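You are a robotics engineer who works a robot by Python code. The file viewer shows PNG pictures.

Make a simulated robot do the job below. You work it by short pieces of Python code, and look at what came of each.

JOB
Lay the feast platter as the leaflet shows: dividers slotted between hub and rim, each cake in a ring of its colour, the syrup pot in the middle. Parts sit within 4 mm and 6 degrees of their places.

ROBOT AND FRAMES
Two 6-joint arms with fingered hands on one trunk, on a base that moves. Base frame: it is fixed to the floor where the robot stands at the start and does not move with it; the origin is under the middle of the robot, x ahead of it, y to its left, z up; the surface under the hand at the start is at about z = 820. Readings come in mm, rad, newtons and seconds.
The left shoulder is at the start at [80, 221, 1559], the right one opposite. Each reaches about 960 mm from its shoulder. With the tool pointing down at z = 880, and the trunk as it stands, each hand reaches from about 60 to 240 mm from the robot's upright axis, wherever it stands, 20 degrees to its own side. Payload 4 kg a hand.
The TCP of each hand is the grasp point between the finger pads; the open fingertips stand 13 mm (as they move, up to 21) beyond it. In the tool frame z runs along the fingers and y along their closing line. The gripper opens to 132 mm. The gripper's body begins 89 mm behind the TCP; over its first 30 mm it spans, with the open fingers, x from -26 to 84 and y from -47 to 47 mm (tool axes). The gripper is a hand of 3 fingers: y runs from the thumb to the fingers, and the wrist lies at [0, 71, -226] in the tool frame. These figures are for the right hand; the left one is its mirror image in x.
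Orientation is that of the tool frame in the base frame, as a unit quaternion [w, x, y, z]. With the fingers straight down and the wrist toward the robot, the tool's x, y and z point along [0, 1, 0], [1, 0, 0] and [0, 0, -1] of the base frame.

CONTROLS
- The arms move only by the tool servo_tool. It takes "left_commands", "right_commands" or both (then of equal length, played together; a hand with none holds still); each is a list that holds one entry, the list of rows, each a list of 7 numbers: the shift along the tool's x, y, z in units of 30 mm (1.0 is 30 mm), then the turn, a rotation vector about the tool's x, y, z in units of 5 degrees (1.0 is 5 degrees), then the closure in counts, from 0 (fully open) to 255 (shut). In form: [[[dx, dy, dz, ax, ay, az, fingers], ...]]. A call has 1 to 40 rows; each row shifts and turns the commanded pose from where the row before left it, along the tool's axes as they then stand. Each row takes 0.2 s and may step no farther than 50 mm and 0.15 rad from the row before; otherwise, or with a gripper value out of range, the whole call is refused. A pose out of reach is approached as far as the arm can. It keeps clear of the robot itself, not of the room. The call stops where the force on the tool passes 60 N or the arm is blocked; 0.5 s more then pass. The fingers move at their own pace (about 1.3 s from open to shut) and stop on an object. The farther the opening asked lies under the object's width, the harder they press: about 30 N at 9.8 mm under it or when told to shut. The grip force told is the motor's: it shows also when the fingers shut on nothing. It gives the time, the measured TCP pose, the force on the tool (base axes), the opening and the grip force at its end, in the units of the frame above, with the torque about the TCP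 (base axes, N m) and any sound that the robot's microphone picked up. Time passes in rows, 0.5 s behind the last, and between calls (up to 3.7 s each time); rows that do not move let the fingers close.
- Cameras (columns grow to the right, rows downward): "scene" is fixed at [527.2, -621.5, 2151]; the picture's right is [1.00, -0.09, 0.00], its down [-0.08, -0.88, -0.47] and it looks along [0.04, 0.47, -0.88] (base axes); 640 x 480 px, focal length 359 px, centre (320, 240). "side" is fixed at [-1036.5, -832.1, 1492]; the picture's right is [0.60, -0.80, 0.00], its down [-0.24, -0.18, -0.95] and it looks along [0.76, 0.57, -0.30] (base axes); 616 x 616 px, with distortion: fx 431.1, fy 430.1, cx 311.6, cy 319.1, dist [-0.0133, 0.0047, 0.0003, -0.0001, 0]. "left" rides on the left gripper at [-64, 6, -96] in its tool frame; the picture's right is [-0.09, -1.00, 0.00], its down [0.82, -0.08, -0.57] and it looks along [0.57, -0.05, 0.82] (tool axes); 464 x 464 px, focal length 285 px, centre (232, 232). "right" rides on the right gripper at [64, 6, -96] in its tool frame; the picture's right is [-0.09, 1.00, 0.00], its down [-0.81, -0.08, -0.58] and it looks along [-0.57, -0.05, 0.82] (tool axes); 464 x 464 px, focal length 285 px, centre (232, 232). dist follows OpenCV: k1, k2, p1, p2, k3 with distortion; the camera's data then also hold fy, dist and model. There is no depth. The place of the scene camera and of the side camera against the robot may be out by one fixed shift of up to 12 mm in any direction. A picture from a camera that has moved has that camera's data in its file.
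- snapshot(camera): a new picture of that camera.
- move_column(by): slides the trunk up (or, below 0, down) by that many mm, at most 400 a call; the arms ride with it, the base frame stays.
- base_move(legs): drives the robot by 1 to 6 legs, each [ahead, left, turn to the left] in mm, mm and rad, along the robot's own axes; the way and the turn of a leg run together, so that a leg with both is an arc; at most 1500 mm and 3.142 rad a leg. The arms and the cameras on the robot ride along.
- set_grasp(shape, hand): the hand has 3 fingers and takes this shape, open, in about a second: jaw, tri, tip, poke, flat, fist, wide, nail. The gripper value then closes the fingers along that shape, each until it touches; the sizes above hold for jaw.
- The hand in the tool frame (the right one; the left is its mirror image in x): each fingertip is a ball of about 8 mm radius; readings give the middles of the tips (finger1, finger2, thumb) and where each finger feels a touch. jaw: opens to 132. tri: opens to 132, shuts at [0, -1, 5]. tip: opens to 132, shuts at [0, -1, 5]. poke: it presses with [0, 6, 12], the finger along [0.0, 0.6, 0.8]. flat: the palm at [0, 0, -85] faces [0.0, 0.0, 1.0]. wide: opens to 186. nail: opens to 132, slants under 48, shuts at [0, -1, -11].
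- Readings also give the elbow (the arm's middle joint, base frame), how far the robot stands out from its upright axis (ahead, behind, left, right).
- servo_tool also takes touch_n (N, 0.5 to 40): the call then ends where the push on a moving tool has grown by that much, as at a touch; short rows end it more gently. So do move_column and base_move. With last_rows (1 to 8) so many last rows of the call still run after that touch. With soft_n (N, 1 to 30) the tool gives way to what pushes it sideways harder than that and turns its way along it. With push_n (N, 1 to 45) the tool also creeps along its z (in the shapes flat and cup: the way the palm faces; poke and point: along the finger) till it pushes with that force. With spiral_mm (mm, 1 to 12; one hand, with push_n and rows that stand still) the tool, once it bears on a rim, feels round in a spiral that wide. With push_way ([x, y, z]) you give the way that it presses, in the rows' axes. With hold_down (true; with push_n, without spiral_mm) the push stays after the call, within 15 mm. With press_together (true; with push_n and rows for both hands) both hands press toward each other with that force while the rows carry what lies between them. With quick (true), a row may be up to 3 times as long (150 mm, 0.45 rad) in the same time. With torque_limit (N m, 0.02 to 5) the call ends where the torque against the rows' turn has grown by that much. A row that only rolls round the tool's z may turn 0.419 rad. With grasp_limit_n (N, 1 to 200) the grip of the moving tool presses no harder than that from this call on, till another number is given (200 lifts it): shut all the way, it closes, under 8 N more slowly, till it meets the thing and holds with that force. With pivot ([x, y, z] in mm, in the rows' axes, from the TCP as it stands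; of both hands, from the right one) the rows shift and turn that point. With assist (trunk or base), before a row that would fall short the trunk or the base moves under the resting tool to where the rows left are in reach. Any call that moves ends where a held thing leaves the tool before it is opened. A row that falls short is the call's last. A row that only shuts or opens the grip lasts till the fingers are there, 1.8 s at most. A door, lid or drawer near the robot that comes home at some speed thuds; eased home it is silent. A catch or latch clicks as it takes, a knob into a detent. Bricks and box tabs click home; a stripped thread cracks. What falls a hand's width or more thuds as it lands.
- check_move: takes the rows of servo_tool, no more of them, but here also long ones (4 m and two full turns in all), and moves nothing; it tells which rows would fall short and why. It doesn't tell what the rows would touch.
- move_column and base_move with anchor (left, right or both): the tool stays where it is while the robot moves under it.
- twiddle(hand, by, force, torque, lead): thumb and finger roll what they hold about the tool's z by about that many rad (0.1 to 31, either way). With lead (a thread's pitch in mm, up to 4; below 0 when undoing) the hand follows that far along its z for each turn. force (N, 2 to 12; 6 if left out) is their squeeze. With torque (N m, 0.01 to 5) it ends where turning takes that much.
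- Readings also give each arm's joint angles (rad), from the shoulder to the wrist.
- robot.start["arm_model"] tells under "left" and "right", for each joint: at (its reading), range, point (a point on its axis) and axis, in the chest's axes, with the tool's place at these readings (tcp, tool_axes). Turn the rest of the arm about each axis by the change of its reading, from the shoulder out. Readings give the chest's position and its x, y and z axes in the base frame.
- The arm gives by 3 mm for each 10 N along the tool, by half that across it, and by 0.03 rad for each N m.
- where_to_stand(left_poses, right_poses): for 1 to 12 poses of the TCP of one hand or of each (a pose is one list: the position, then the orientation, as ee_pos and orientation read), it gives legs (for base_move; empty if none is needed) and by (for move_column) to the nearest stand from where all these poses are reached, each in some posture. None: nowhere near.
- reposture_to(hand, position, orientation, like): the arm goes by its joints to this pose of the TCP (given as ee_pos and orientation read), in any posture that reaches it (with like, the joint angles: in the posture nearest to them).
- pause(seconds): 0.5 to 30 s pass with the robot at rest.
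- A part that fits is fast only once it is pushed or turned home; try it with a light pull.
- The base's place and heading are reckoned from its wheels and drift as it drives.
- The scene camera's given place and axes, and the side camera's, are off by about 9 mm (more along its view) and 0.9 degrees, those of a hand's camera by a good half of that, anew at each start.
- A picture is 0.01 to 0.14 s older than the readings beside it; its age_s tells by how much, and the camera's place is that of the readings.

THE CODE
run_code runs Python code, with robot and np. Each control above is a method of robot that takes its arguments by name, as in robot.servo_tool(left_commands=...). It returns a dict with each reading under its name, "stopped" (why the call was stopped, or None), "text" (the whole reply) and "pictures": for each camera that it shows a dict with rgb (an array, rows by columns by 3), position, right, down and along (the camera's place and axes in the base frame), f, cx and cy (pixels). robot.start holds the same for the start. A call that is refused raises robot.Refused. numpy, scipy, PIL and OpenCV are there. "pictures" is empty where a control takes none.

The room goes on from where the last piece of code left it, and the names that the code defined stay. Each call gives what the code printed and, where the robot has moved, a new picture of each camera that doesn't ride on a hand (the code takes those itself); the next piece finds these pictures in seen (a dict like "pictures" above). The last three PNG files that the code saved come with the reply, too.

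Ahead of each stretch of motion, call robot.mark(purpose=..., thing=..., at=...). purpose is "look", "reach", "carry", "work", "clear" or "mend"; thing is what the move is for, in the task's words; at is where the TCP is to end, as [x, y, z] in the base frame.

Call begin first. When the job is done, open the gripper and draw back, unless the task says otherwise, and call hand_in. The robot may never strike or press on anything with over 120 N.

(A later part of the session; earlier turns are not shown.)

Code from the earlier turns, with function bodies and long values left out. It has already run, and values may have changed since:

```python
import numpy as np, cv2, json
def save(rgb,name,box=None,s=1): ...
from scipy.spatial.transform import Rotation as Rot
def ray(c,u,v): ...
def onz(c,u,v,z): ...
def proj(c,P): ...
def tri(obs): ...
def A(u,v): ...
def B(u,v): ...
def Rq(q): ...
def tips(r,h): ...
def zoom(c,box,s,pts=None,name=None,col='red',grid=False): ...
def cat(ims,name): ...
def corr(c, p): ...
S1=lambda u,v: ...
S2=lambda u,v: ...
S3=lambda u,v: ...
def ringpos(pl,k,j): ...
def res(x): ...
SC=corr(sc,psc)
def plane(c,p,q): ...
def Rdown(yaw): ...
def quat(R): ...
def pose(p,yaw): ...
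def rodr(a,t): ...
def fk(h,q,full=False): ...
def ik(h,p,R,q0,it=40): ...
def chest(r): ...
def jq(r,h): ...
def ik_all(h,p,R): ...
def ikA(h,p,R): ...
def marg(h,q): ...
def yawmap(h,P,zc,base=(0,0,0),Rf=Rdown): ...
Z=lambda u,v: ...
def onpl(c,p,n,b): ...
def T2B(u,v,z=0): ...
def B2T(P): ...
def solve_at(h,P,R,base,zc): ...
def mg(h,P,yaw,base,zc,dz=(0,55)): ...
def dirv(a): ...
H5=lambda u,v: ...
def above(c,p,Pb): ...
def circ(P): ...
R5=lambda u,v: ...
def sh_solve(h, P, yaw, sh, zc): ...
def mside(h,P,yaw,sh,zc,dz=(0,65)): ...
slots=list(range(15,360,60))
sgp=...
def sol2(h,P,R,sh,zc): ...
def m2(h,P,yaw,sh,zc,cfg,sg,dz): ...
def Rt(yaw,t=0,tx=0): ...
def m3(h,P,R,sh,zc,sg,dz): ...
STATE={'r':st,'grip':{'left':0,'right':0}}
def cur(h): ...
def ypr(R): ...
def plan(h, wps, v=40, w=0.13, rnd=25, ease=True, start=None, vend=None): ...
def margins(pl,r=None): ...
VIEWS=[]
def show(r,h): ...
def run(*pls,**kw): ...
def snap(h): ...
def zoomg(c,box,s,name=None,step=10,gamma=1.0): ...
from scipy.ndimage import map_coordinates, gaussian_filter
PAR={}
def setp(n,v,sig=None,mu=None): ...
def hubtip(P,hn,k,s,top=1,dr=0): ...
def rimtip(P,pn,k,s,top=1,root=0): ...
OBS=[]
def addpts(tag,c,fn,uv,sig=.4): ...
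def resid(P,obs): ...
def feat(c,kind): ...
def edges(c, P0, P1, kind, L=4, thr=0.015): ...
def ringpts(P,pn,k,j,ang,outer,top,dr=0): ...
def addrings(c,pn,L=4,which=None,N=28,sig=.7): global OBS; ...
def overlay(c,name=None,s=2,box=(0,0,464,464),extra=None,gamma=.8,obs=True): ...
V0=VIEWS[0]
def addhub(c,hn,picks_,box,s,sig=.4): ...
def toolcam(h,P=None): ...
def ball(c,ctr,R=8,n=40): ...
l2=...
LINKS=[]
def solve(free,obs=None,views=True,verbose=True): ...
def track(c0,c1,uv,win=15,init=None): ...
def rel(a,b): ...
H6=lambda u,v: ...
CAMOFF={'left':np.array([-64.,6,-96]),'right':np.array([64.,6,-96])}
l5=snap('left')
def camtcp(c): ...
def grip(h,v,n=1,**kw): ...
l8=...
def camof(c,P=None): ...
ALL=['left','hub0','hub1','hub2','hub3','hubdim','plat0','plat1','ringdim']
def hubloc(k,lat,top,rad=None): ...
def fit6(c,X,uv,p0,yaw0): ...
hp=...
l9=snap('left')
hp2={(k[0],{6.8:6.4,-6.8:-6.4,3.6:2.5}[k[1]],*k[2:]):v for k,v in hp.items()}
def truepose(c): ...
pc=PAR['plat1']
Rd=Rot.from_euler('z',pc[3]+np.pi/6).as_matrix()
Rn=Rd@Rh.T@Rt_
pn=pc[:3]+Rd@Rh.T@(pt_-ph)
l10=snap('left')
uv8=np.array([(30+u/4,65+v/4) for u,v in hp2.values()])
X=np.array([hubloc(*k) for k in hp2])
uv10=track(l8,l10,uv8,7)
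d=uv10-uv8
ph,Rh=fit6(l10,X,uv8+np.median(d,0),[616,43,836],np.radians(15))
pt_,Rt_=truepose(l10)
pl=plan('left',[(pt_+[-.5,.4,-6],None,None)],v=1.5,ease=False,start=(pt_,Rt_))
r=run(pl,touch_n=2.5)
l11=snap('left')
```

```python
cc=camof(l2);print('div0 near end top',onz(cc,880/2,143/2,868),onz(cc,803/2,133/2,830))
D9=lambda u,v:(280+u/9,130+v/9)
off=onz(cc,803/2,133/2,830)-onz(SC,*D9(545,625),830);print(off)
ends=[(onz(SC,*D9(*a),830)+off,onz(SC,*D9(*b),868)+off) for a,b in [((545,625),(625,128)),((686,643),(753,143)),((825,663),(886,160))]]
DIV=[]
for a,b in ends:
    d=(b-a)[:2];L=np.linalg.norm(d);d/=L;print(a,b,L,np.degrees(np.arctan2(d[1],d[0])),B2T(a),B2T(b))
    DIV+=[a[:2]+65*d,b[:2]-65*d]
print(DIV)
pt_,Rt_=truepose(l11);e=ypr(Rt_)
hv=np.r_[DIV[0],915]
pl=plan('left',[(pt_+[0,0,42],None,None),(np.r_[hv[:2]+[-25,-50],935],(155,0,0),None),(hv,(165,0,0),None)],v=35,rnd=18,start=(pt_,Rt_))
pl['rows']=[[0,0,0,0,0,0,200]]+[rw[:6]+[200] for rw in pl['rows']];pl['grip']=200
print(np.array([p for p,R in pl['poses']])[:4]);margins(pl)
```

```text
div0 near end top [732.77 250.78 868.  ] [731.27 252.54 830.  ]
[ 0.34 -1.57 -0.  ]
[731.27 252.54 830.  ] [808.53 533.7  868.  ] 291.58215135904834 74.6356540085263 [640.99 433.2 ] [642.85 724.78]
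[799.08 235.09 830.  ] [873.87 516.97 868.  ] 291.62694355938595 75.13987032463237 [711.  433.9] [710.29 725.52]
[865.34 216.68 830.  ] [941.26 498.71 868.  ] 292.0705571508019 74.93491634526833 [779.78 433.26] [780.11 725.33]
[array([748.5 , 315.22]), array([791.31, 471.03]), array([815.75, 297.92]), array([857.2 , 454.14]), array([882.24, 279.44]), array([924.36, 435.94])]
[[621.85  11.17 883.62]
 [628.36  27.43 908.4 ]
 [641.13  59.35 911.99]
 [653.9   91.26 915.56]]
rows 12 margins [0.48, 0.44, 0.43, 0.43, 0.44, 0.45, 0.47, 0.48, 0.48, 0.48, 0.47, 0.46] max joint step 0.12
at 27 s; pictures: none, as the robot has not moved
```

```python
def plan(h,wps,start,rnd=15,acc=14,w=0.13,g0=None,v0=0,vend=0):
    # wps: (pos,(yaw,t,tx),closure or None,speed mm/row); the closure jumps at the start of its leg
    p0,R0=start;e0=ypr(R0);ref=STATE.get('yaw_'+h,0);e0[0]+=360*np.round((ref-e0[0])/360)
    K=[np.r_[p0,e0]];G=[];V=[];gg=STATE['grip'][h] if g0 is None else g0
    for p,e,g,v in wps:
        k=K[-1].copy()
        if p is not None:k[:3]=p
        if e is not None:k[3:6]=(list(np.atleast_1d(e))+[0,0])[:3]
        gg=gg if g is None else g;K.append(k);G.append(gg);V.append(v)
    K=np.array(K);LW=42/w
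    ln=lambda d:np.maximum(np.linalg.norm(d[...,:3],axis=-1),np.radians(np.linalg.norm(d[...,3:6],axis=-1))*LW)
    sl=np.maximum(ln(np.diff(K,axis=0)),1e-3);D=[K[0]];seg=[0];rn=np.broadcast_to(rnd,len(K))
    for i in range(1,len(K)):
        if i<len(K)-1:
            r_=min(rn[i-1],sl[i-1]/2,sl[i]/2);a=K[i]+(K[i-1]-K[i])*r_/sl[i-1];b=K[i]+(K[i+1]-K[i])*r_/sl[i]
        else: a=K[i]
        a0=D[-1];m=max(2,int(ln(a-a0)/1.))
        for t in np.linspace(0,1,m)[1:]: D.append(a0+(a-a0)*t);seg.append(i-1)
        if i<len(K)-1:
            for t in np.linspace(0,1,21)[1:]: D.append((1-t)**2*a+2*t*(1-t)*K[i]+t*t*b);seg.append(i-1 if t<=.5 else i)
    D=np.array(D);ds=np.maximum(ln(np.diff(D,axis=0)),1e-6);v=np.array([V[s] for s in seg],float)
    v[0]=min(v[0],max(v0,4));v[-1]=min(v[-1],max(vend,3))
    for i in range(1,len(v)): v[i]=min(v[i],np.sqrt(v[i-1]**2+2*acc*ds[i-1]))
    for i in range(len(v)-2,-1,-1): v[i]=min(v[i],np.sqrt(v[i+1]**2+2*acc*ds[i]))
    T=np.r_[0,np.cumsum(2*ds/(v[1:]+v[:-1]))];n=max(1,int(np.ceil(T[-1]-.05)));tt=np.arange(1,n+1)*T[-1]/n
    Q=np.array([np.interp(tt,T,D[:,j]) for j in range(6)]).T;gs=[G[seg[min(np.searchsorted(T,t),len(seg)-1)]] for t in tt]
    rows=[];poses=[];p,R=p0,R0
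    for k,g in zip(Q,gs):
        Rn=Rt(*k[3:6]);rows.append([*map(float,R.T@(k[:3]-p)/30),*map(float,np.degrees(Rot.from_matrix(R.T@Rn).as_rotvec())/5),float(g)]);p,R=k[:3],Rn;poses.append((p,R))
    return dict(h=h,rows=rows,poses=poses,yaw=Q[-1,3],grip=float(gs[-1]),start=start)
def pre(pl,g,n=1):
    pl['rows']=[[0,0,0,0,0,0,float(g)]]*n+pl['rows'];pl['poses']=[pl['start']]*n+pl['poses'];return pl
pl=pre(plan('left',[(pt_+[0,0,45],None,200,12),(np.r_[hv[:2]+[-25,-50],935],(155,0,0),None,42),(hv,(165,0,0),None,42)],(pt_,Rt_)),200)
print(np.array([p for p,R in pl['poses']]).T.round(0));margins(pl)
robot.mark(purpose='reach',thing='divider',at=hv.tolist())
r=run(pl)
d0=snap('left');print(camtcp(d0),hv);zoomg(d0,(0,0,464,464),2.4,'l.png',gamma=.8)
```

```text
[[622. 622. 622. 622. 623. 629. 640. 653. 667. 681. 694. 708. 722. 736. 745. 748.]
 [ 11.  11.  11.  11.  15.  30.  56.  90. 124. 158. 192. 226. 260. 289. 308. 315.]
 [865. 874. 885. 896. 907. 911. 914. 918. 921. 924. 928. 931. 934. 925. 918. 915.]]
rows 16 margins [0.5, 0.49, 0.47, 0.46, 0.45, 0.44, 0.43, 0.43, 0.44, 0.45, 0.47, 0.48, 0.48, 0.47, 0.46, 0.46] max joint step 0.13
t 31.5 stopped: None | pos [748.8 316.  913.9] ypr [164.89  -0.07  -0.09] F [-0.3, -0.1, -0.3] open 27.5 grip 0.0 chest z 1583.6 {}
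[749.79 315.9  914.01] [748.5  315.22 915.  ]
at 32 s; pictures: scene, side, l.png
```

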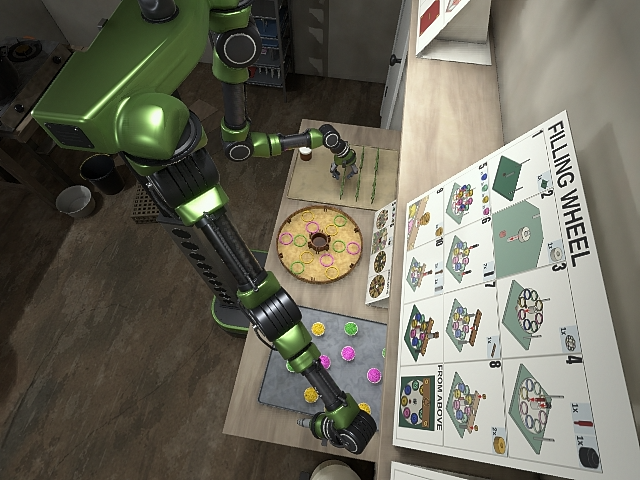

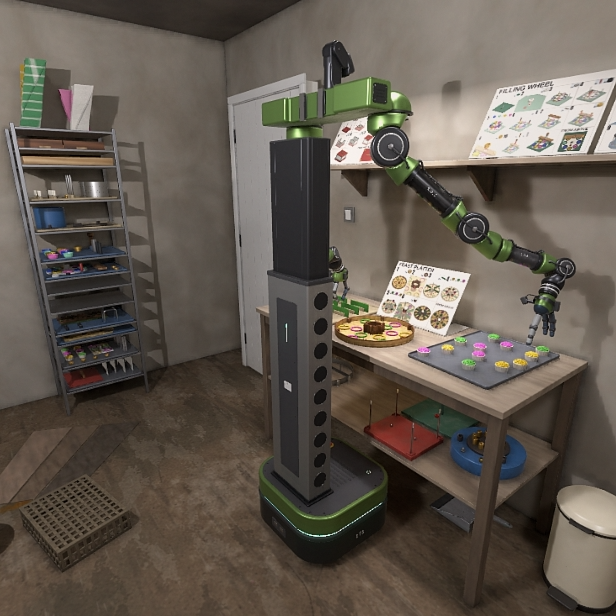

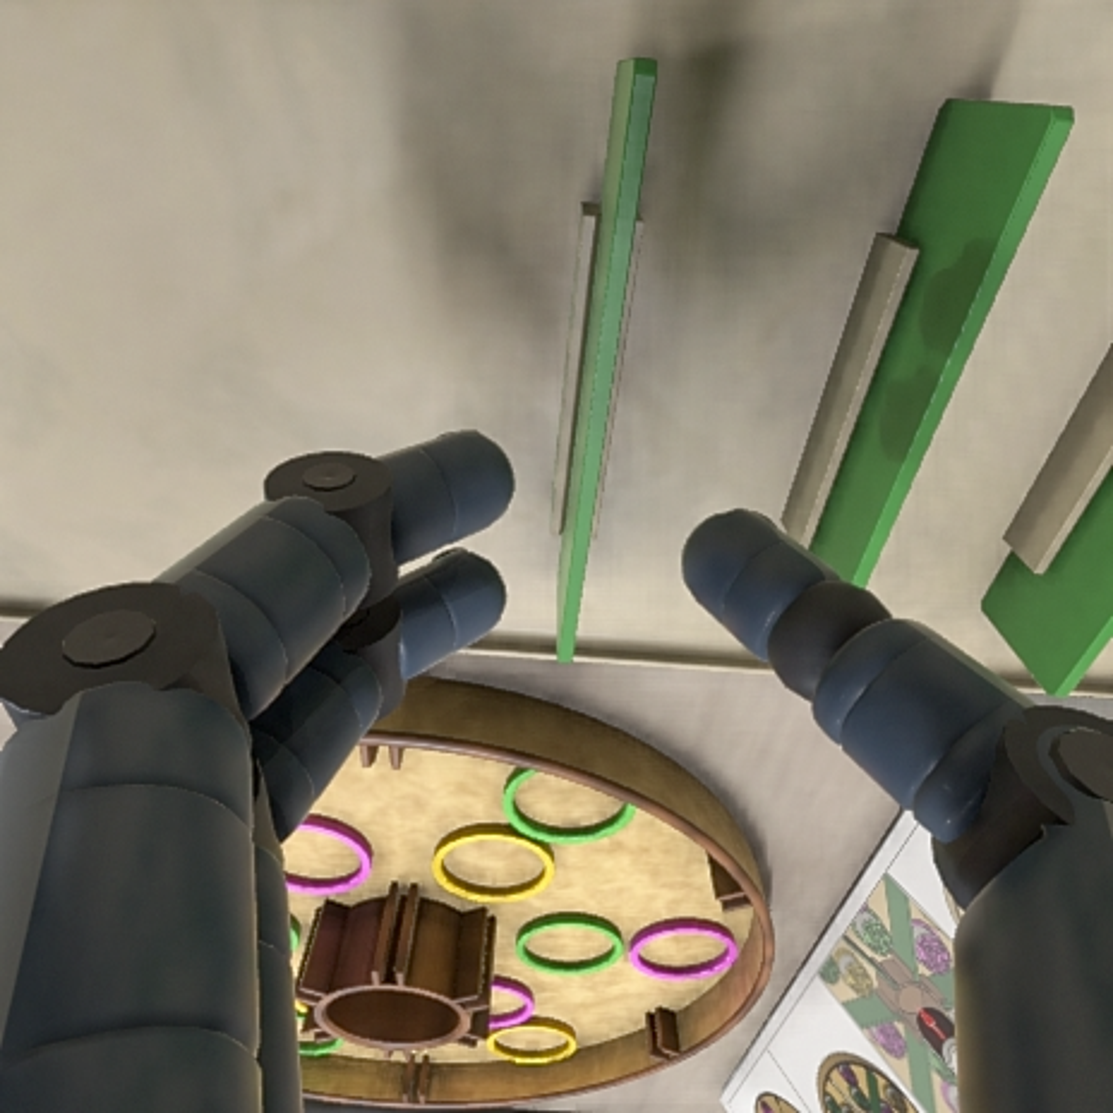

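```python
zoomg(d0,(220,10,464,300),4,'a.png',gamma=.8)
zoomg(d0,(115,290,335,464),5.5,'b.png',gamma=.7)
cat([zoomg(l2,(300,0,464,100),4,gamma=.8),zoomg(l5,(260,0,464,140),3,gamma=.8)],'c.png')
```

```text
at 32 s; pictures: a.png, b.png, c.png
```

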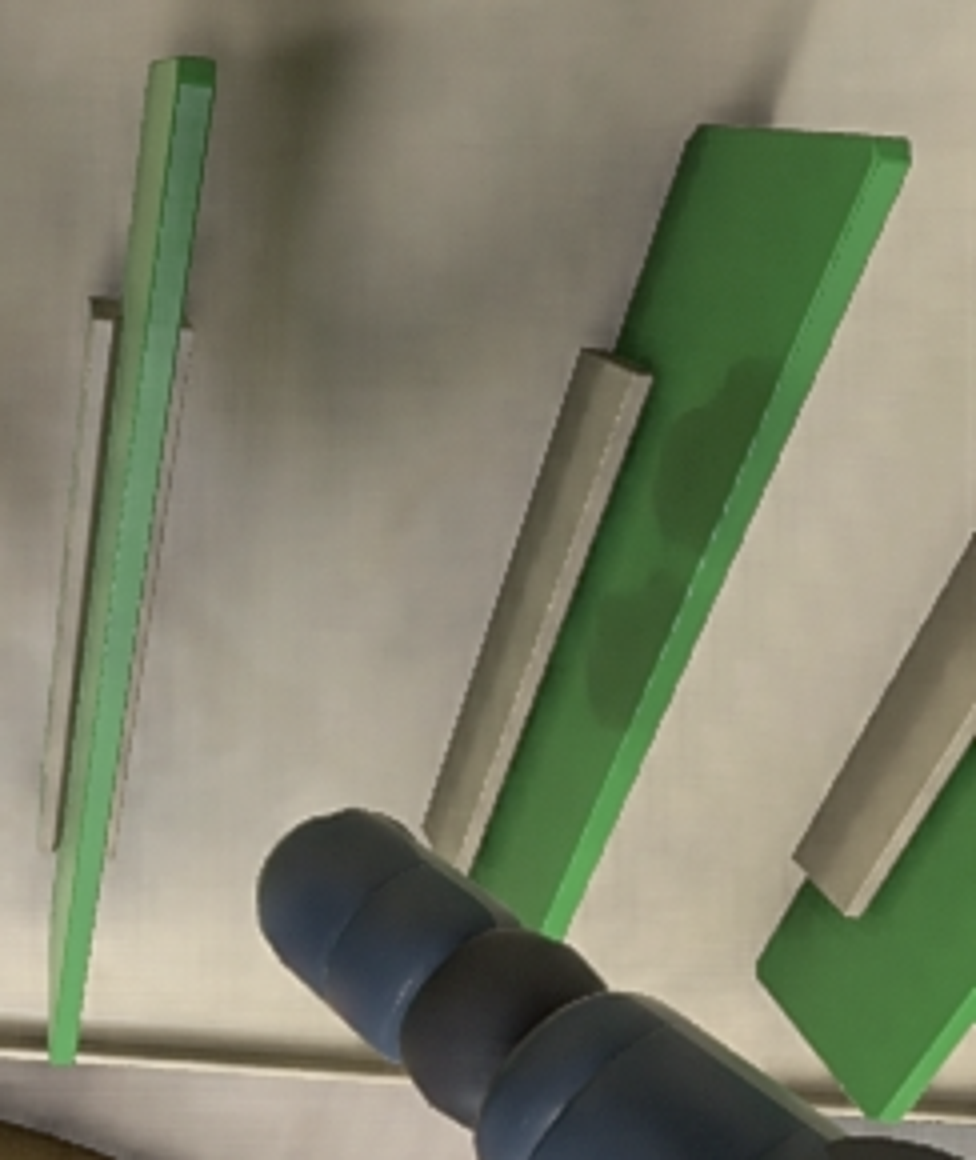

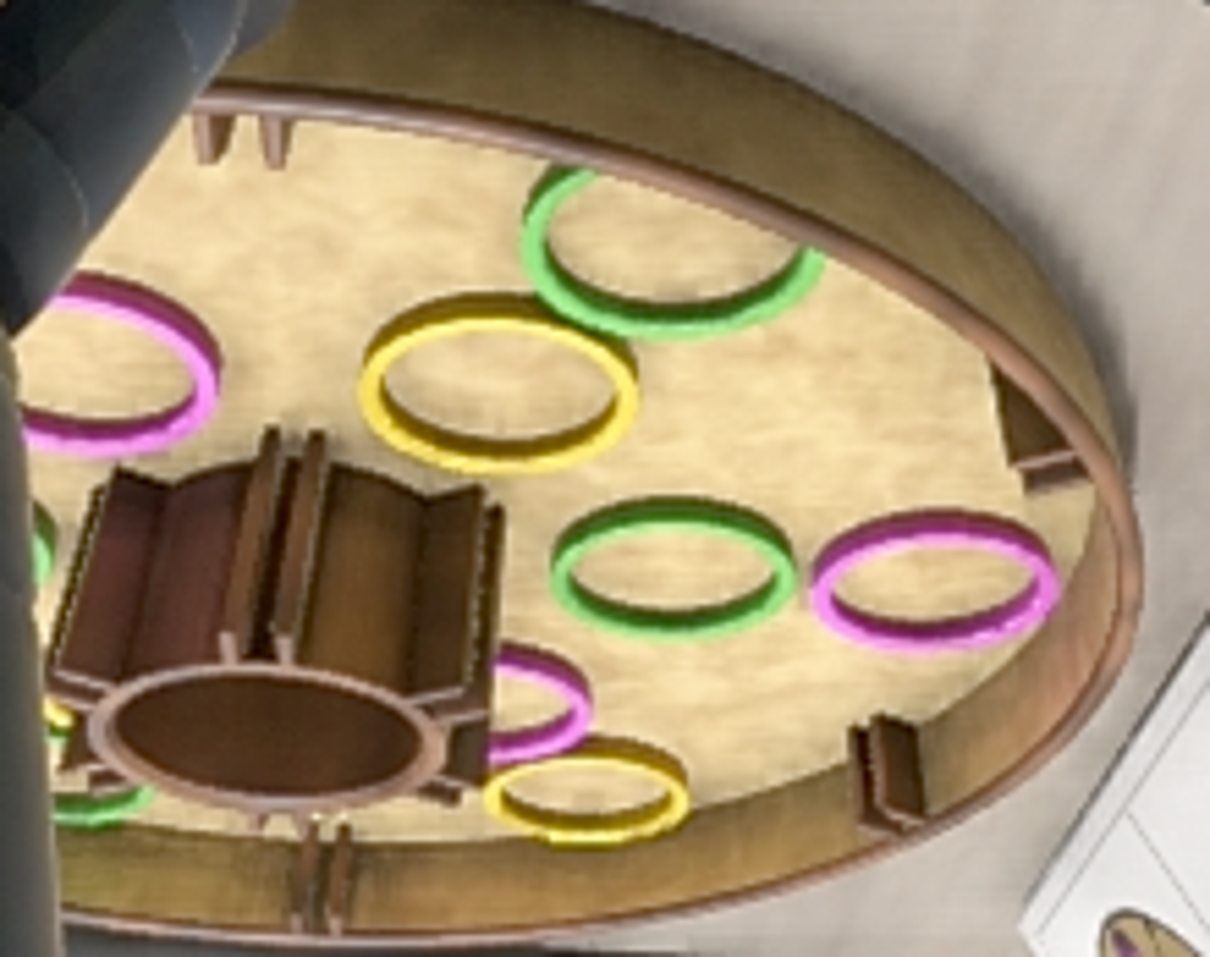

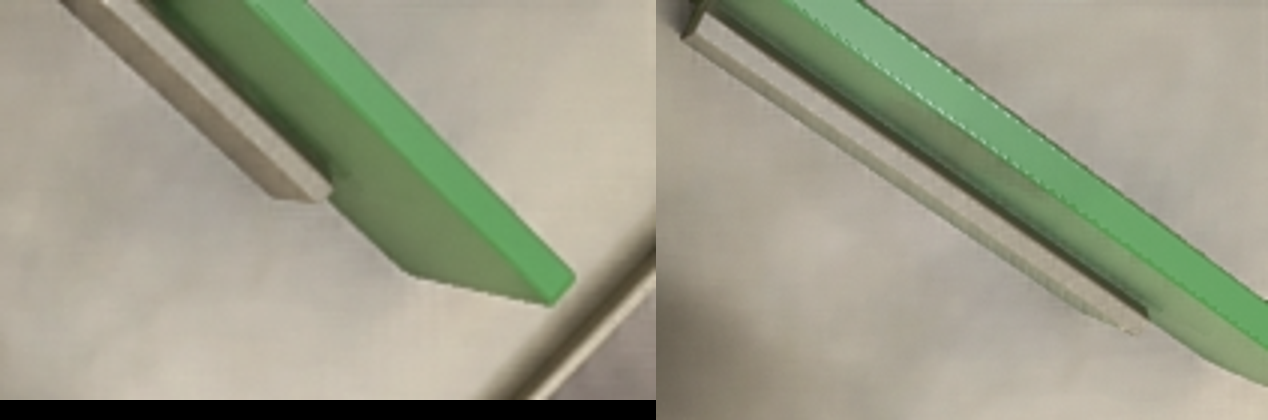

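```python
def feat(c,kind):
    k='F_'+kind
    if k not in c:
        a=gaussian_filter(c['rgb'].astype(float),(.5,.5,0));S=a.sum(2)+40;R_,G_,B_=a[...,0],a[...,1],a[...,2]
        c[k]={'g':(G_-R_)/S,'m':(B_-G_)/S,'y':(R_+G_-2*B_)/S/2,'lum':np.log(S)/3,'G':(G_-R_)/300,'nR':-R_/600}[kind]
    return c[k]
setp('divdim',[130,38,4,3],[4,4,1,1])
def divv(P):
    L,H,T,c=P['divdim'];a=L/2
    pr=[(-a+c,0),(a-c,0),(a,c),(a,H-c),(a-c,H),(-a+c,H),(-a,H-c),(-a,c)]
    return np.array([(s,y,z) for y in (-T/2,T/2) for s,z in pr])
def Rdiv(p): return Rot.from_euler('ZYX',[p[3],p[5],p[4]]).as_matrix()
def divw(P,n): p=P[n];return divv(P)@Rdiv(p).T+p[:3]
def adddiv(c,n,L=4,step=9,sig=.6,mask=None,kind='G'):
    global OBS
    OBS=[o for o in OBS if not(o[0]==n and o[1]['id']==c['id'])]
    cc=camof(c);V=divw(PAR,n);uv=proj(cc,V);hull=cv2.convexHull(uv.astype(np.float32),returnPoints=False).ravel();I=[];J=[];T=[]
    for i,j in zip(hull,np.roll(hull,-1)):
        l=np.linalg.norm(uv[i]-uv[j])
        if l<3.5: continue
        m=int(min(40,max(1 if l<6 else 2,l/(step if l>60 else 3.5))))
        za,zb=(V[[i,j]]-cc['position'])@cc['along']
        for t in (np.arange(m)+.5)/m:
            t=(1.2+t*(l-2.4))/l;I.append(i);J.append(j);T.append(t*za/(t*za+(1-t)*zb))
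    I,J,T=np.array(I),np.array(J),np.array(T)[:,None];P0=V[I]*(1-T)+V[J]*T
    m,nn,ok,li,lo=edges(c,(P0,P0+(V[J]-V[I])*.01),np.tile(V.mean(0),(len(I),1)),kind,L,.025)
    F=feat(c,'g');at=lambda d:map_coordinates(F,[m[:,1]+d*nn[:,1]-.5,m[:,0]+d*nn[:,0]-.5],order=1,mode='nearest')
    Bm=c['rgb'][...,0].astype(float)-c['rgb'][...,2];rb=map_coordinates(gaussian_filter(Bm,.7),[m[:,1]-3*nn[:,1]-.5,m[:,0]-3*nn[:,0]-.5],order=1,mode='nearest')
    ok&=(at(2)>.02)&(at(-3)<.012)&(rb>2)
    if mask is not None: ok&=mask((divv(PAR)[I]*(1-T)+divv(PAR)[J]*T))
    I,J,T=I[ok],J[ok],T[ok]
    def fn(P): V=divw(P,n);return V[I]*(1-T)+V[J]*T
    OBS.append((n,c,fn,m[ok],nn[ok],sig))
noholder=lambda X:~((np.abs(X[:,0])<42)&(X[:,2]<18))
for i,d in enumerate(DIV): setp('div%d'%i,[d[0],d[1],830,np.radians(75),0,0],[10,10,10,.03,.04,.002])
LINKS.append(lambda P:np.array([P['div%d'%i][2]-P['hub1'][2] for i in range(6)])/.2)
# rim slot fin tips: (slot index, side, top, root)
def addrim(c,pn,pk,box,s,sig=.5):
    ks=list(pk);addpts('rim',c,lambda P:np.array([rimtip(P,pn,*k) for k in ks]),[(box[0]+u/s,box[1]+v/s) for u,v in pk.values()],sig)
setp('rimdim',[157,5.2,22,169,-2],[10,1,8,10,2])
def rimtip(P,pn,k,s,top=1,root=0):
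    h=P[pn];d=P['rimdim'];a=h[3]+np.pi/6+k*np.pi/3;e=np.array([np.cos(a),np.sin(a)]);n=np.array([-e[1],e[0]])
    return np.r_[h[:2]+(d[3] if root else d[0])*e+s*(d[1] if top else d[1]-.75)*n,h[2]+d[4]+top*d[2]]
addrim(l8,'plat1',{(3,-1,0):(390,234),(3,1,0):(510,243),(3,-1,1):(335,502),(3,1,1):(487,512)},(150,315),12)
addrim(d0,'plat1',{(1,1,1):(207,162),(1,-1,1):(275,167),(0,1,1):(1015,464),(0,-1,1):(1030,491),(4,-1,0):(312,822),(4,1,0):(344,826)},(115,290),5.5)
addrim(V0,'plat0',{(1,-1,1):(77,371),(1,1,1):(139,393),(1,-1,0):(112,348),(1,1,0):(161,367),(2,-1,1):(1066,201),(2,1,1):(1143,156),(2,-1,0):(1005,196),(2,1,0):(1056,156)},(120,0),3.5)
setp('hubP',[*PAR['plat1'][:2],832,PAR['plat1'][3]+np.pi/6],[5,5,5,.1])
LINKS.append(lambda P:(P['hubP'][2]-P['plat1'][2]-P['rimdim'][4])/.2)
addhub(d0,'hubP',{(1,1):(226,633),(1,-1):(282,637),(1,1,0):(272,428),(1,-1,0):(316,431),(0,1):(464,690),(0,-1):(489,711),(2,-1):(58,672),(5,-1):(453,800),(4,-1):(260,826)},(115,290),5.5)
addrings(d0,'plat1',4,[(1,1),(1,0),(0,0),(0,1),(2,0),(5,1)])
for L in (9,5,3):
    for c,n in [(d0,'div0'),(d0,'div2'),(d0,'div4'),(l2,'div0'),(l5,'div0')]: adddiv(c,n,L,mask=noholder)
    solve(['div0','div2','div4','divdim'],[o for o in OBS if o[0][:3]=='div'],views=False,verbose=False)
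ALL=['left','hub0','hub1','hub2','hub3','hubP','hubdim','plat0','plat1','ringdim','rimdim','divdim']+['div%d'%i for i in range(6)]
solve(ALL);overlay(d0,'a.png',2.4)
```

```text
left [-0.0058, -0.0071, 0.0063, -5.4787, -3.8917, 2.5156] +- [0.0007, 0.0014, 0.0019, 0.7024, 1.3335, 1.8524]
hub0 [650.8859, 363.3194, 830.0773, 0.2173] +- [0.7781, 0.7819, 2.1232, 0.0027]
hub1 [653.4706, 362.1299, 830.108, 0.2099] +- [0.7658, 0.792, 2.1177, 0.0026]
hub2 [680.7941, 381.7882, 830.1272, 0.1154] +- [1.125, 1.1168, 2.1252, 0.0029]
hub3 [674.2031, 406.0782, 830.1441, 0.0658] +- [0.7698, 0.8736, 2.1248, 0.0025]
hubP [614.3269, 41.0716, 832.2739, 0.2605] +- [0.891, 1.1209, 2.1311, 0.0057]
hubdim [47.6983, 5.1865, 39.361, 36.5] +- [0.1466, 0.0323, 0.2556, 2.0]
plat0 [615.0872, 43.1286, 834.291, -0.2592] +- [0.978, 1.0308, 2.1265, 0.0024]
plat1 [615.3426, 42.2012, 834.3168, -0.2665] +- [0.8178, 0.8312, 2.1213, 0.0022]
ringdim [82.0732, 140.904, 23.2729, 27.5682, 3.3987] +- [0.2185, 0.3675, 0.0672, 0.0774, 0.1061]
rimdim [160.1062, 5.3675, 21.0855, 169.0, -2.02] +- [0.4353, 0.0932, 0.3269, 10.0, 0.2818]
divdim [131.6449, 39.8114, 3.2243, 1.9675] +- [1.701, 0.7638, 0.2359, 0.3775]
div0 [749.8231, 313.4177, 830.1193, 1.2961, 0.0171, -0.0002] +- [0.8314, 1.1005, 2.1253, 0.0025, 0.007, 0.002]
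div1 [791.3074, 471.0264, 830.1079, 1.309, -0.0, -0.0] +- [10.0, 10.0, 2.1263, 0.03, 0.04, 0.002]
div2 [819.8336, 298.3023, 830.1085, 1.2973, -0.0057, 0.0005] +- [1.7644, 1.2214, 2.1263, 0.0034, 0.0385, 0.0019]
div3 [857.1989, 454.1396, 830.1079, 1.309, 0.0, 0.0] +- [10.0, 10.0, 2.1263, 0.03, 0.04, 0.002]
div4 [885.0435, 277.7891, 830.1031, 1.3029, -0.0161, 0.0] +- [1.6663, 1.2874, 2.1263, 0.0245, 0.0167, 0.002]
div5 [924.3613, 435.9418, 830.1079, 1.309, -0.0, -0.0] +- [10.0, 10.0, 2.1263, 0.03, 0.04, 0.002]
[('hub', 2, 26, 0.26), ('hub', 0, 28, 0.16), ('rings', 0, 88, 0.34), ('rings', 2, 70, 0.28), ('hub', 3, 22, 0.26), ('rings', 3, 72, 0.26), ('hub', 4, 12, 0.14), ('hub', 6, 22, 0.64), ('hub', 7, 24, 0.17), ('rings', 9, 224, 0.35), ('rings', 11, 164, 0.43), ('rim', 9, 8, 0.13), ('rim', 13, 12, 0.4), ('rim', 0, 16, 0.33), ('hub', 13, 18, 0.24), ('rings', 13, 274, 0.45), ('div0', 13, 36, 0.06), ('div2', 13, 39, 0.06), ('div4', 13, 15, 0.07), ('div0', 3, 21, 0.07), ('div0', 6, 22, 0.06)]
at 32 s; pictures: a.png
```

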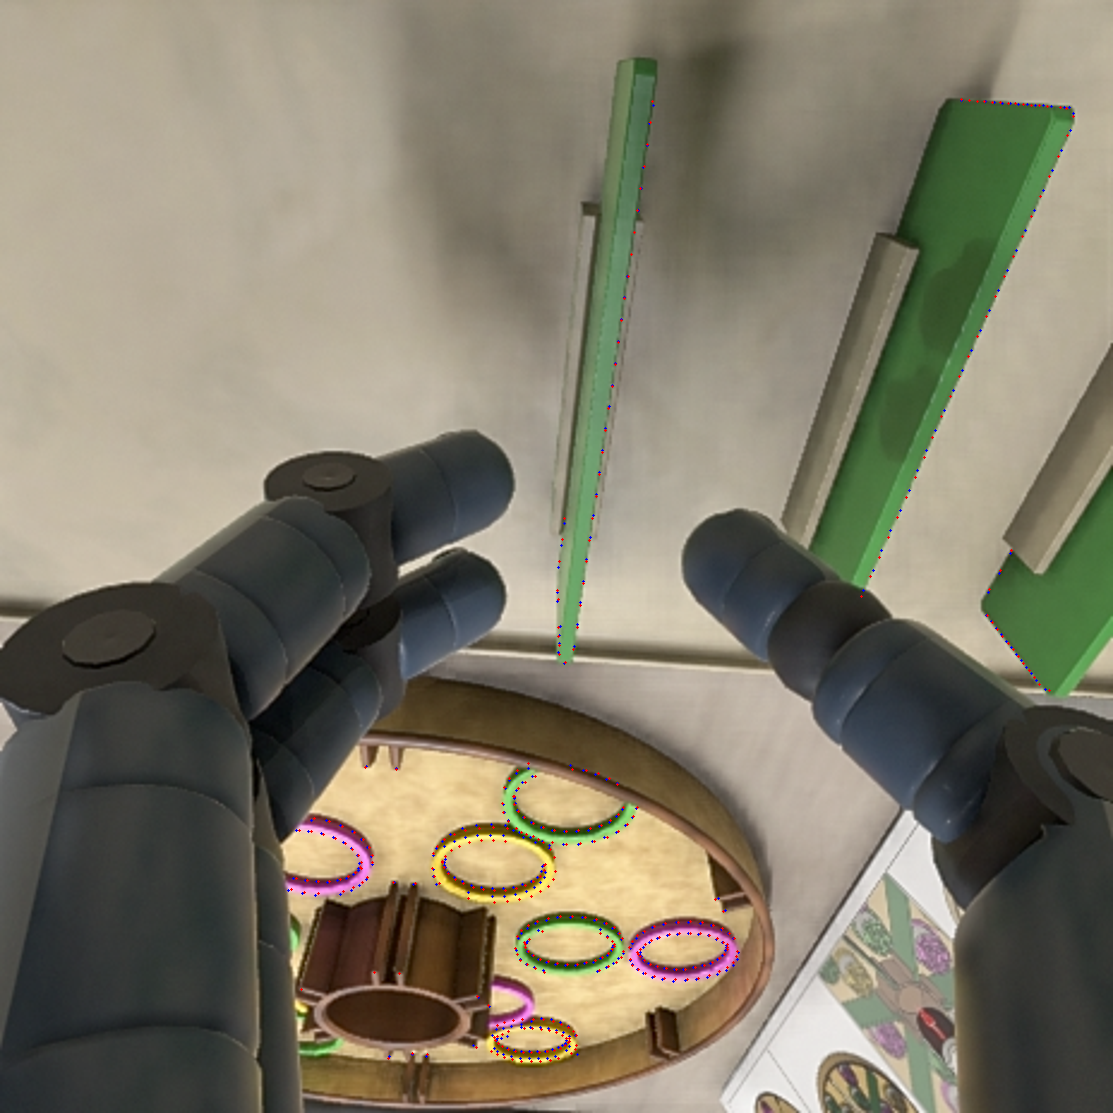

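```python
def adddiv(c,n,L=4,step=9,sig=.6,mask=None,kind='G',thr=.012):
    global OBS
    OBS=[o for o in OBS if not(o[0]==n and o[1]['id']==c['id'])]
    cc=camof(c);V=divw(PAR,n);uv=proj(cc,V);hull=cv2.convexHull(uv.astype(np.float32),returnPoints=False).ravel();I=[];J=[];T=[]
    for i,j in zip(hull,np.roll(hull,-1)):
        l=np.linalg.norm(uv[i]-uv[j])
        if l<3.5: continue
        m=int(min(40,max(1 if l<6 else 2,l/(step if l>60 else 3.))))
        za,zb=(V[[i,j]]-cc['position'])@cc['along']
        for t in (np.arange(m)+.5)/m:
            t=(1.2+t*(l-2.4))/l;I.append(i);J.append(j);T.append(t*za/(t*za+(1-t)*zb))
    I,J,T=np.array(I),np.array(J),np.array(T)[:,None];P0=V[I]*(1-T)+V[J]*T
    m,nn,ok,li,lo=edges(c,(P0,P0+(V[J]-V[I])*.01),np.tile(V.mean(0),(len(I),1)),kind,L,thr)
    F=feat(c,'g');at=lambda d:map_coordinates(F,[m[:,1]+d*nn[:,1]-.5,m[:,0]+d*nn[:,0]-.5],order=1,mode='nearest')
    Bm=c['rgb'][...,0].astype(float)-c['rgb'][...,2];rb=map_coordinates(gaussian_filter(Bm,.7),[m[:,1]-3*nn[:,1]-.5,m[:,0]-3*nn[:,0]-.5],order=1,mode='nearest')
    ok&=(at(2)>.0)&(at(-2.5)<-.002)&(rb>2)
    if mask is not None: ok&=mask((divv(PAR)[I]*(1-T)+divv(PAR)[J]*T))
    I,J,T=I[ok],J[ok],T[ok]
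    def fn(P): V=divw(P,n);return V[I]*(1-T)+V[J]*T
    OBS.append((n,c,fn,m[ok],nn[ok],sig))
def addcorn(c,n,pk,box,s,sig=.4):
    ks=list(pk);addpts('c'+n,c,lambda P:divw(P,n)[ks],[(box[0]+u/s,box[1]+v/s) for u,v in pk.values()],sig)
# vertex order: 0..7 on side -y, 8..15 on side +y; +s end: 1,2,3,4
addcorn(d0,'div0',{12:(178,86),4:(212,88),11:(180,57),3:(215,59),13:(50,1063),5:(74,1065)},(220,10),4)
addcorn(d0,'div2',{12:(875,166),4:(910,168),11:(872,136),3:(908,139)},(220,10),4)
for L in (5,3):
    for c,n in [(d0,'div0'),(d0,'div2'),(d0,'div4'),(l2,'div0'),(l5,'div0')]: adddiv(c,n,L,mask=noholder)
    solve(['div0','div2','div4','divdim'],[o for o in OBS if 'div' in o[0]],views=False,verbose=L==3)
overlay(d0,'a.png',4,(220,10,464,300))
def m4(h,P,R,dz,sg=None,r=None):
    cp,cR=chest(r or STATE['r']);o=9
    for d in dz:
        qs,_=ikA(h,cR.T@(np.array(P)+[0,0,d]-cp),cR.T@R)
        if not qs or (sg is not None and np.sign(qs[0][5])!=sg): return -1
        o=min(o,marg(h,qs[0]),qs[0][2]-.35)
    return round(float(o),2)
ts=(-24,-12,0,12,18,24,30);print(ts)
for i,d in enumerate(DIV): print('pick',i,[m4('left',[*d,862],Rt(165,t,-7.5),(0,35),sgp) for t in ts])
for a in slots:
    for y in (a+90,a-90): print('place',a,(y+180)%360-180,[m4('left',np.r_[PAR['plat1'][:2],864]+103*dirv(a),Rt(y,t,-7.5),(0,50),sgp) for t in ts])
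```

```text
div0 [750.5913, 315.9054, 829.9515, 1.2967, 0.0067, -0.0006] +- [0.0818, 0.1394, 0.1902, 0.0007, 0.0028, 0.0019]
div2 [818.0893, 296.7692, 830.1171, 1.2962, 0.0041, 0.001] +- [0.192, 0.1535, 0.1997, 0.0021, 0.0065, 0.0018]
div4 [884.5703, 278.9908, 830.1328, 1.3239, 0.0039, -0.0002] +- [1.1563, 0.3909, 0.1994, 0.0202, 0.0109, 0.002]
divdim [135.4967, 40.9843, 3.4909, 2.2128] +- [0.285, 0.3376, 0.0789, 0.0771]
[('cdiv0', 13, 12, 0.16), ('cdiv2', 13, 8, 0.32), ('div0', 13, 52, 0.18), ('div2', 13, 50, 0.11), ('div4', 13, 23, 0.16), ('div0', 3, 27, 0.24), ('div0', 6, 28, 0.07)]
(-24, -12, 0, 12, 18, 24, 30)
pick 0 [-1, 0.12, 0.36, 0.5, 0.54, 0.58, 0.61]
pick 1 [0.57, 0.73, 0.79, 0.75, 0.63, 0.48, 0.26]
pick 2 [-1, 0.06, 0.27, 0.41, 0.46, 0.51, 0.55]
pick 3 [0.41, 0.6, 0.7, 0.51, 0.36, 0.07, -1]
pick 4 [-1, 0.0, 0.21, 0.36, 0.43, 0.48, 0.32]
pick 5 [0.26, 0.51, 0.39, -1, -1, -1, -1]
place 15 105 [0.46, 0.65, 0.73, 0.73, 0.66, 0.6, 0.55]
place 15 -75 [-1, -1, -1, -1, -1, -1, -1]
place 75 165 [-1, -1, -1, -1, -0.13, 0.03, 0.17]
place 75 -15 [-1, -0.02, -0.04, -0.08, -0.11, -0.13, -0.15]
place 135 -135 [-1, -1, -1, -1, -1, -1, -1]
place 135 45 [0.49, 0.59, 0.52, 0.33, 0.25, 0.17, 0.11]
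place 195 -75 [-1, -1, -1, -0.06, -0.07, -0.08, -0.09]
place 195 105 [-1, -1, -0.0, 0.23, 0.32, 0.39, 0.44]
place 255 -15 [0.27, 0.2, 0.12, 0.05, 0.03, 0.01, -0.03]
place 255 165 [-1, -1, -1, -1, -1, -1, -1]
place 315 45 [0.87, 0.67, 0.5, 0.38, 0.34, -0.02, -1]
place 315 -135 [-1, -1, -1, -1, -1, -1, -1]
at 32 s; pictures: a.png
```

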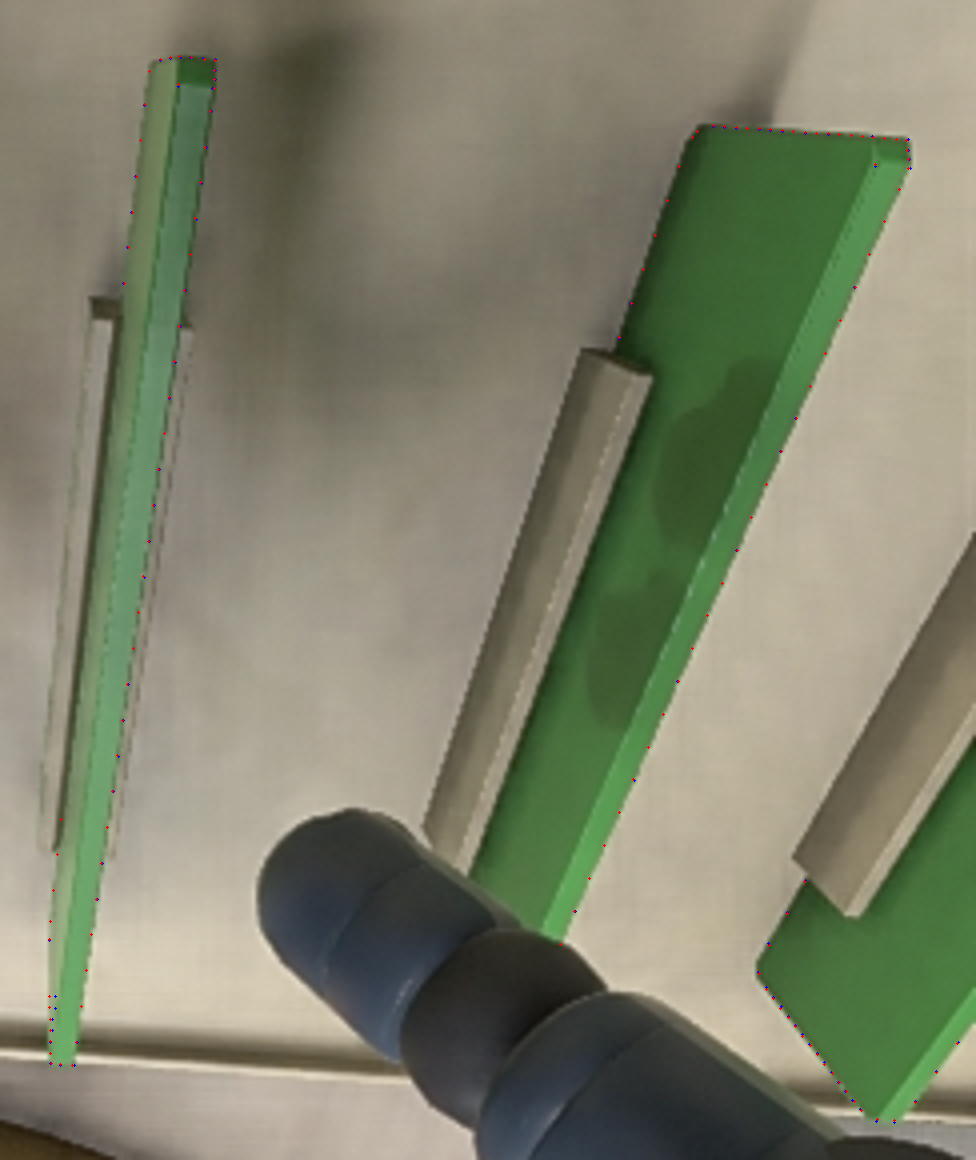

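```python
for c,pts in ((l10,[(700,899),(560,897),(850,874),(400,876)]),(l8,[(560,825),(700,797),(1000,648),(1090,533),(60,697)])):
    print([round(float(np.linalg.norm(onz(camof(c),u/2.4,v/2.4,PAR['hubP'][2])[:2]-PAR['plat1'][:2])),1) for u,v in pts])
PINCH=np.array([0,-1.2,3.6])
def divgrasp(i,t=0,ds=0,depth=12.5):
    p=PAR['div%d'%i];y=np.degrees(p[3])+90;R=Rt(y,t,-7.5)
    return np.r_[p[:2],p[2]+PAR['divdim'][1]-depth]+ds*dirv(y-90)-R@PINCH,(y,t,-7.5)
g,e=divgrasp(0)
pl=plan('left',[(g+[0,0,24],e,None,5),(g,None,None,5)],truepose(d0),v0=5);margins(pl)
robot.mark(purpose='reach',thing='divider',at=g.tolist())
r=run(pl,touch_n=3)
if not r['stopped']: r=grip('left',255,2)
d1=snap('left');print(camtcp(d1),g);zoomg(d1,(0,0,464,464),2.4,'l.png',gamma=.8)
```

```text
[176.1, 173.5, 176.5, 175.5]
[174.6, 173.3, 179.8, 174.0, 172.1]
rows 13 margins [0.45, 0.44, 0.43, 0.42, 0.42, 0.41, 0.4, 0.39, 0.39, 0.4, 0.4, 0.41, 0.41] max joint step 0.02
t 34.8 stopped: None | pos [750.7 314.3 863.5] ypr [164.37   0.12  -7.43] F [-0.2, 0.0, 0.3] open 27.5 grip 0.2 chest z 1583.5 {}
t 36.6 stopped: None | pos [751.5 315.1 861.7] ypr [164.37   0.12  -7.43] F [0.9, -1.1, -0.4] open 0.0 grip 19.9 chest z 1583.4 {'left_touch': [[-10.8, 3.6, 4.0], [12.1, 3.2, 4.5], [-0.5, -2.4, 5.0]]}
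[[-12.0, 6.8, 4.7], [11.8, 8.2, 4.8], [0.0, -7.1, 4.2]]
[750.07 314.72 862.16] [749.9  316.1  862.16]
at 37 s; pictures: scene, side, l.png
```

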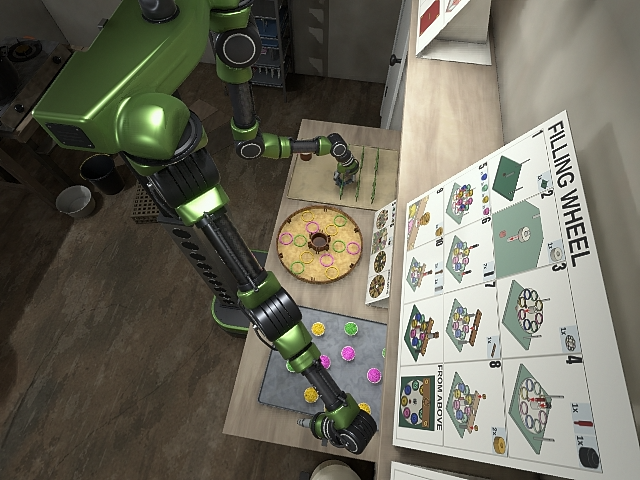

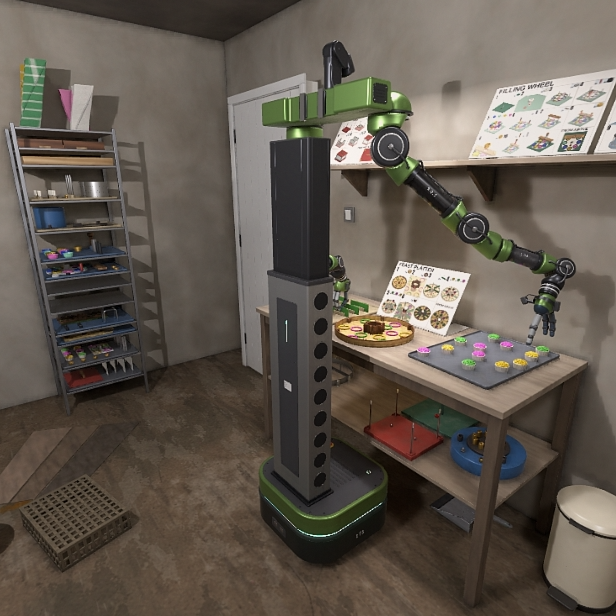

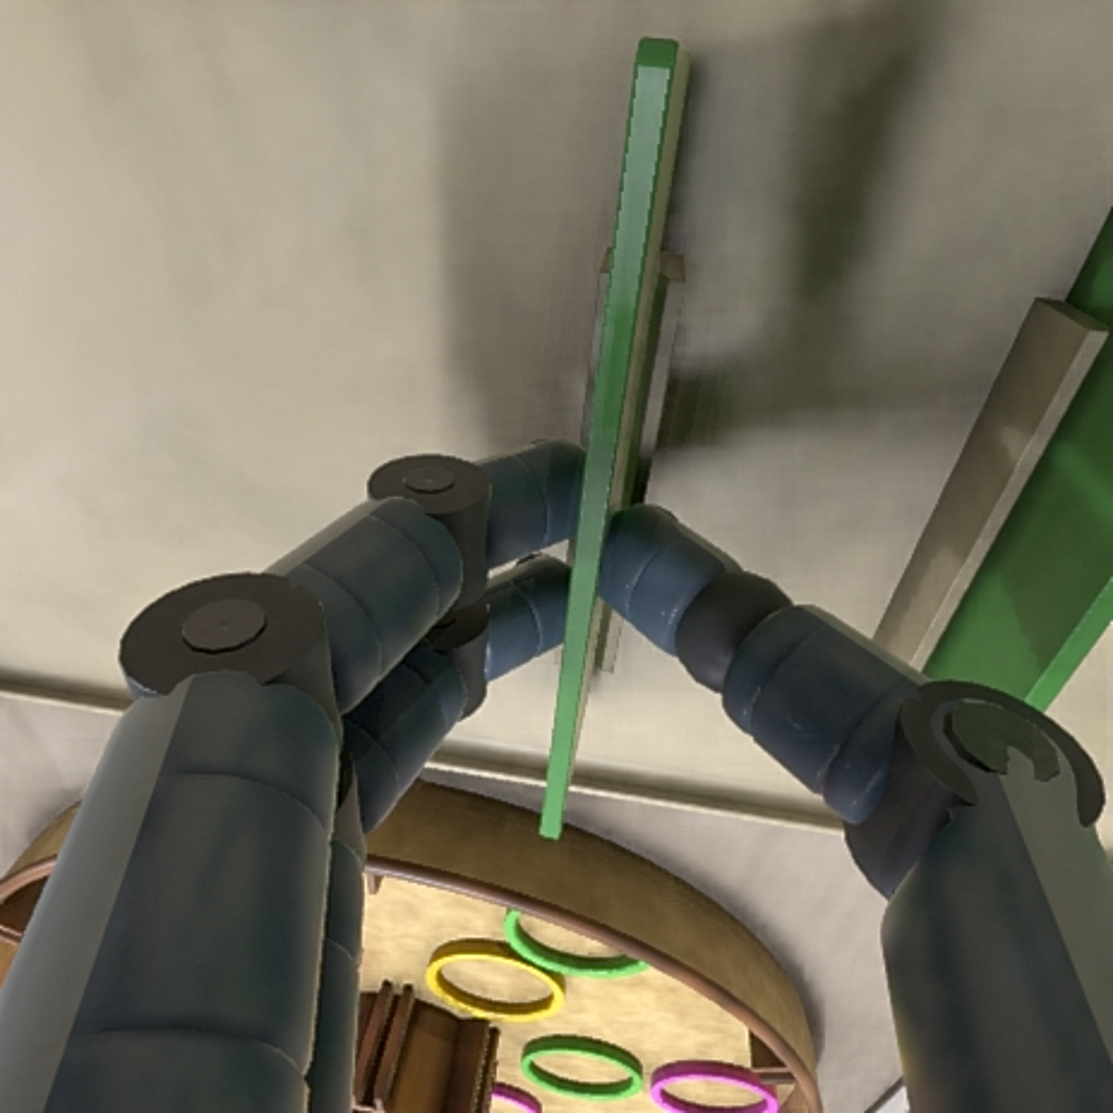

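```python
ZF=PAR['hubP'][2]
def slotpose(k,Rc=104.5):
    p=PAR['plat1'];a=np.degrees(p[3])+30+60*k;return np.r_[p[:2],ZF]+Rc*dirv(a),a
def placepose(k,yawoff,t=0,ds=0,depth=12.5,tx=-7.5):
    c,a=slotpose(k);y=a+yawoff;R=Rt(y,t,tx)
    return c+[0,0,PAR['divdim'][1]-depth]+ds*dirv(y-90)-R@PINCH,(y,t,tx)
pp,e=placepose(0,90);hv=pp+[0,0,50]
p0,R0=truepose(d1)
pl=plan('left',[(p0+[0,0,30],None,None,10),(p0+[-5,-25,66],None,None,30),(hv+[0,30,16],e,None,42),(hv,None,None,25)],(p0,R0),rnd=12)
print(np.array([p for p,R in pl['poses']]).T.round(0));margins(pl)
robot.mark(purpose='carry',thing='divider',at=pp.tolist())
r=run(pl)
d2=snap('left');print(camtcp(d2),hv,r['left_fingertips']);zoomg(d2,(0,0,464,464),2.4,'l.png',gamma=.8)
cat([zoomg(d2,(235,0,315,130),8,gamma=.8),zoomg(d2,(195,270,275,400),8,gamma=.7)],'a.png')
cat([zoomg(d1,(235,0,315,130),8,gamma=.8),zoomg(d1,(195,270,275,400),8,gamma=.7)],'b.png')
```

```text
[[750. 750. 750. 749. 746. 743. 739. 736. 732. 729. 726. 722. 719. 716. 716. 716.]
 [315. 315. 314. 309. 294. 274. 251. 229. 206. 183. 161. 138. 116.  96.  78.  69.]
 [870. 880. 889. 901. 921. 928. 929. 929. 929. 929. 930. 930. 930. 928. 919. 914.]]
rows 16 margins [0.4, 0.39, 0.38, 0.35, 0.28, 0.3, 0.37, 0.44, 0.5, 0.56, 0.63, 0.69, 0.75, 0.78, 0.75, 0.74] max joint step 0.08
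t 40.3 stopped: None | pos [717.1  70.  914.7] ypr [104.63   0.19  -7.54] F [-0.2, -0.6, -0.9] open 0.0 grip 19.8 chest z 1583.3 {'left_touch': [[-12.3, 3.4, 4.2], [11.0, 2.9, 5.0], [0.3, -0.7, 5.2]]}
[715.49  69.48 913.95] [716.22  69.47 914.48] [[-12.0, 6.8, 4.7], [11.8, 8.2, 4.8], [0.0, -7.1, 4.2]]
at 40 s; pictures: scene, side, l.png, a.png, b.png
```

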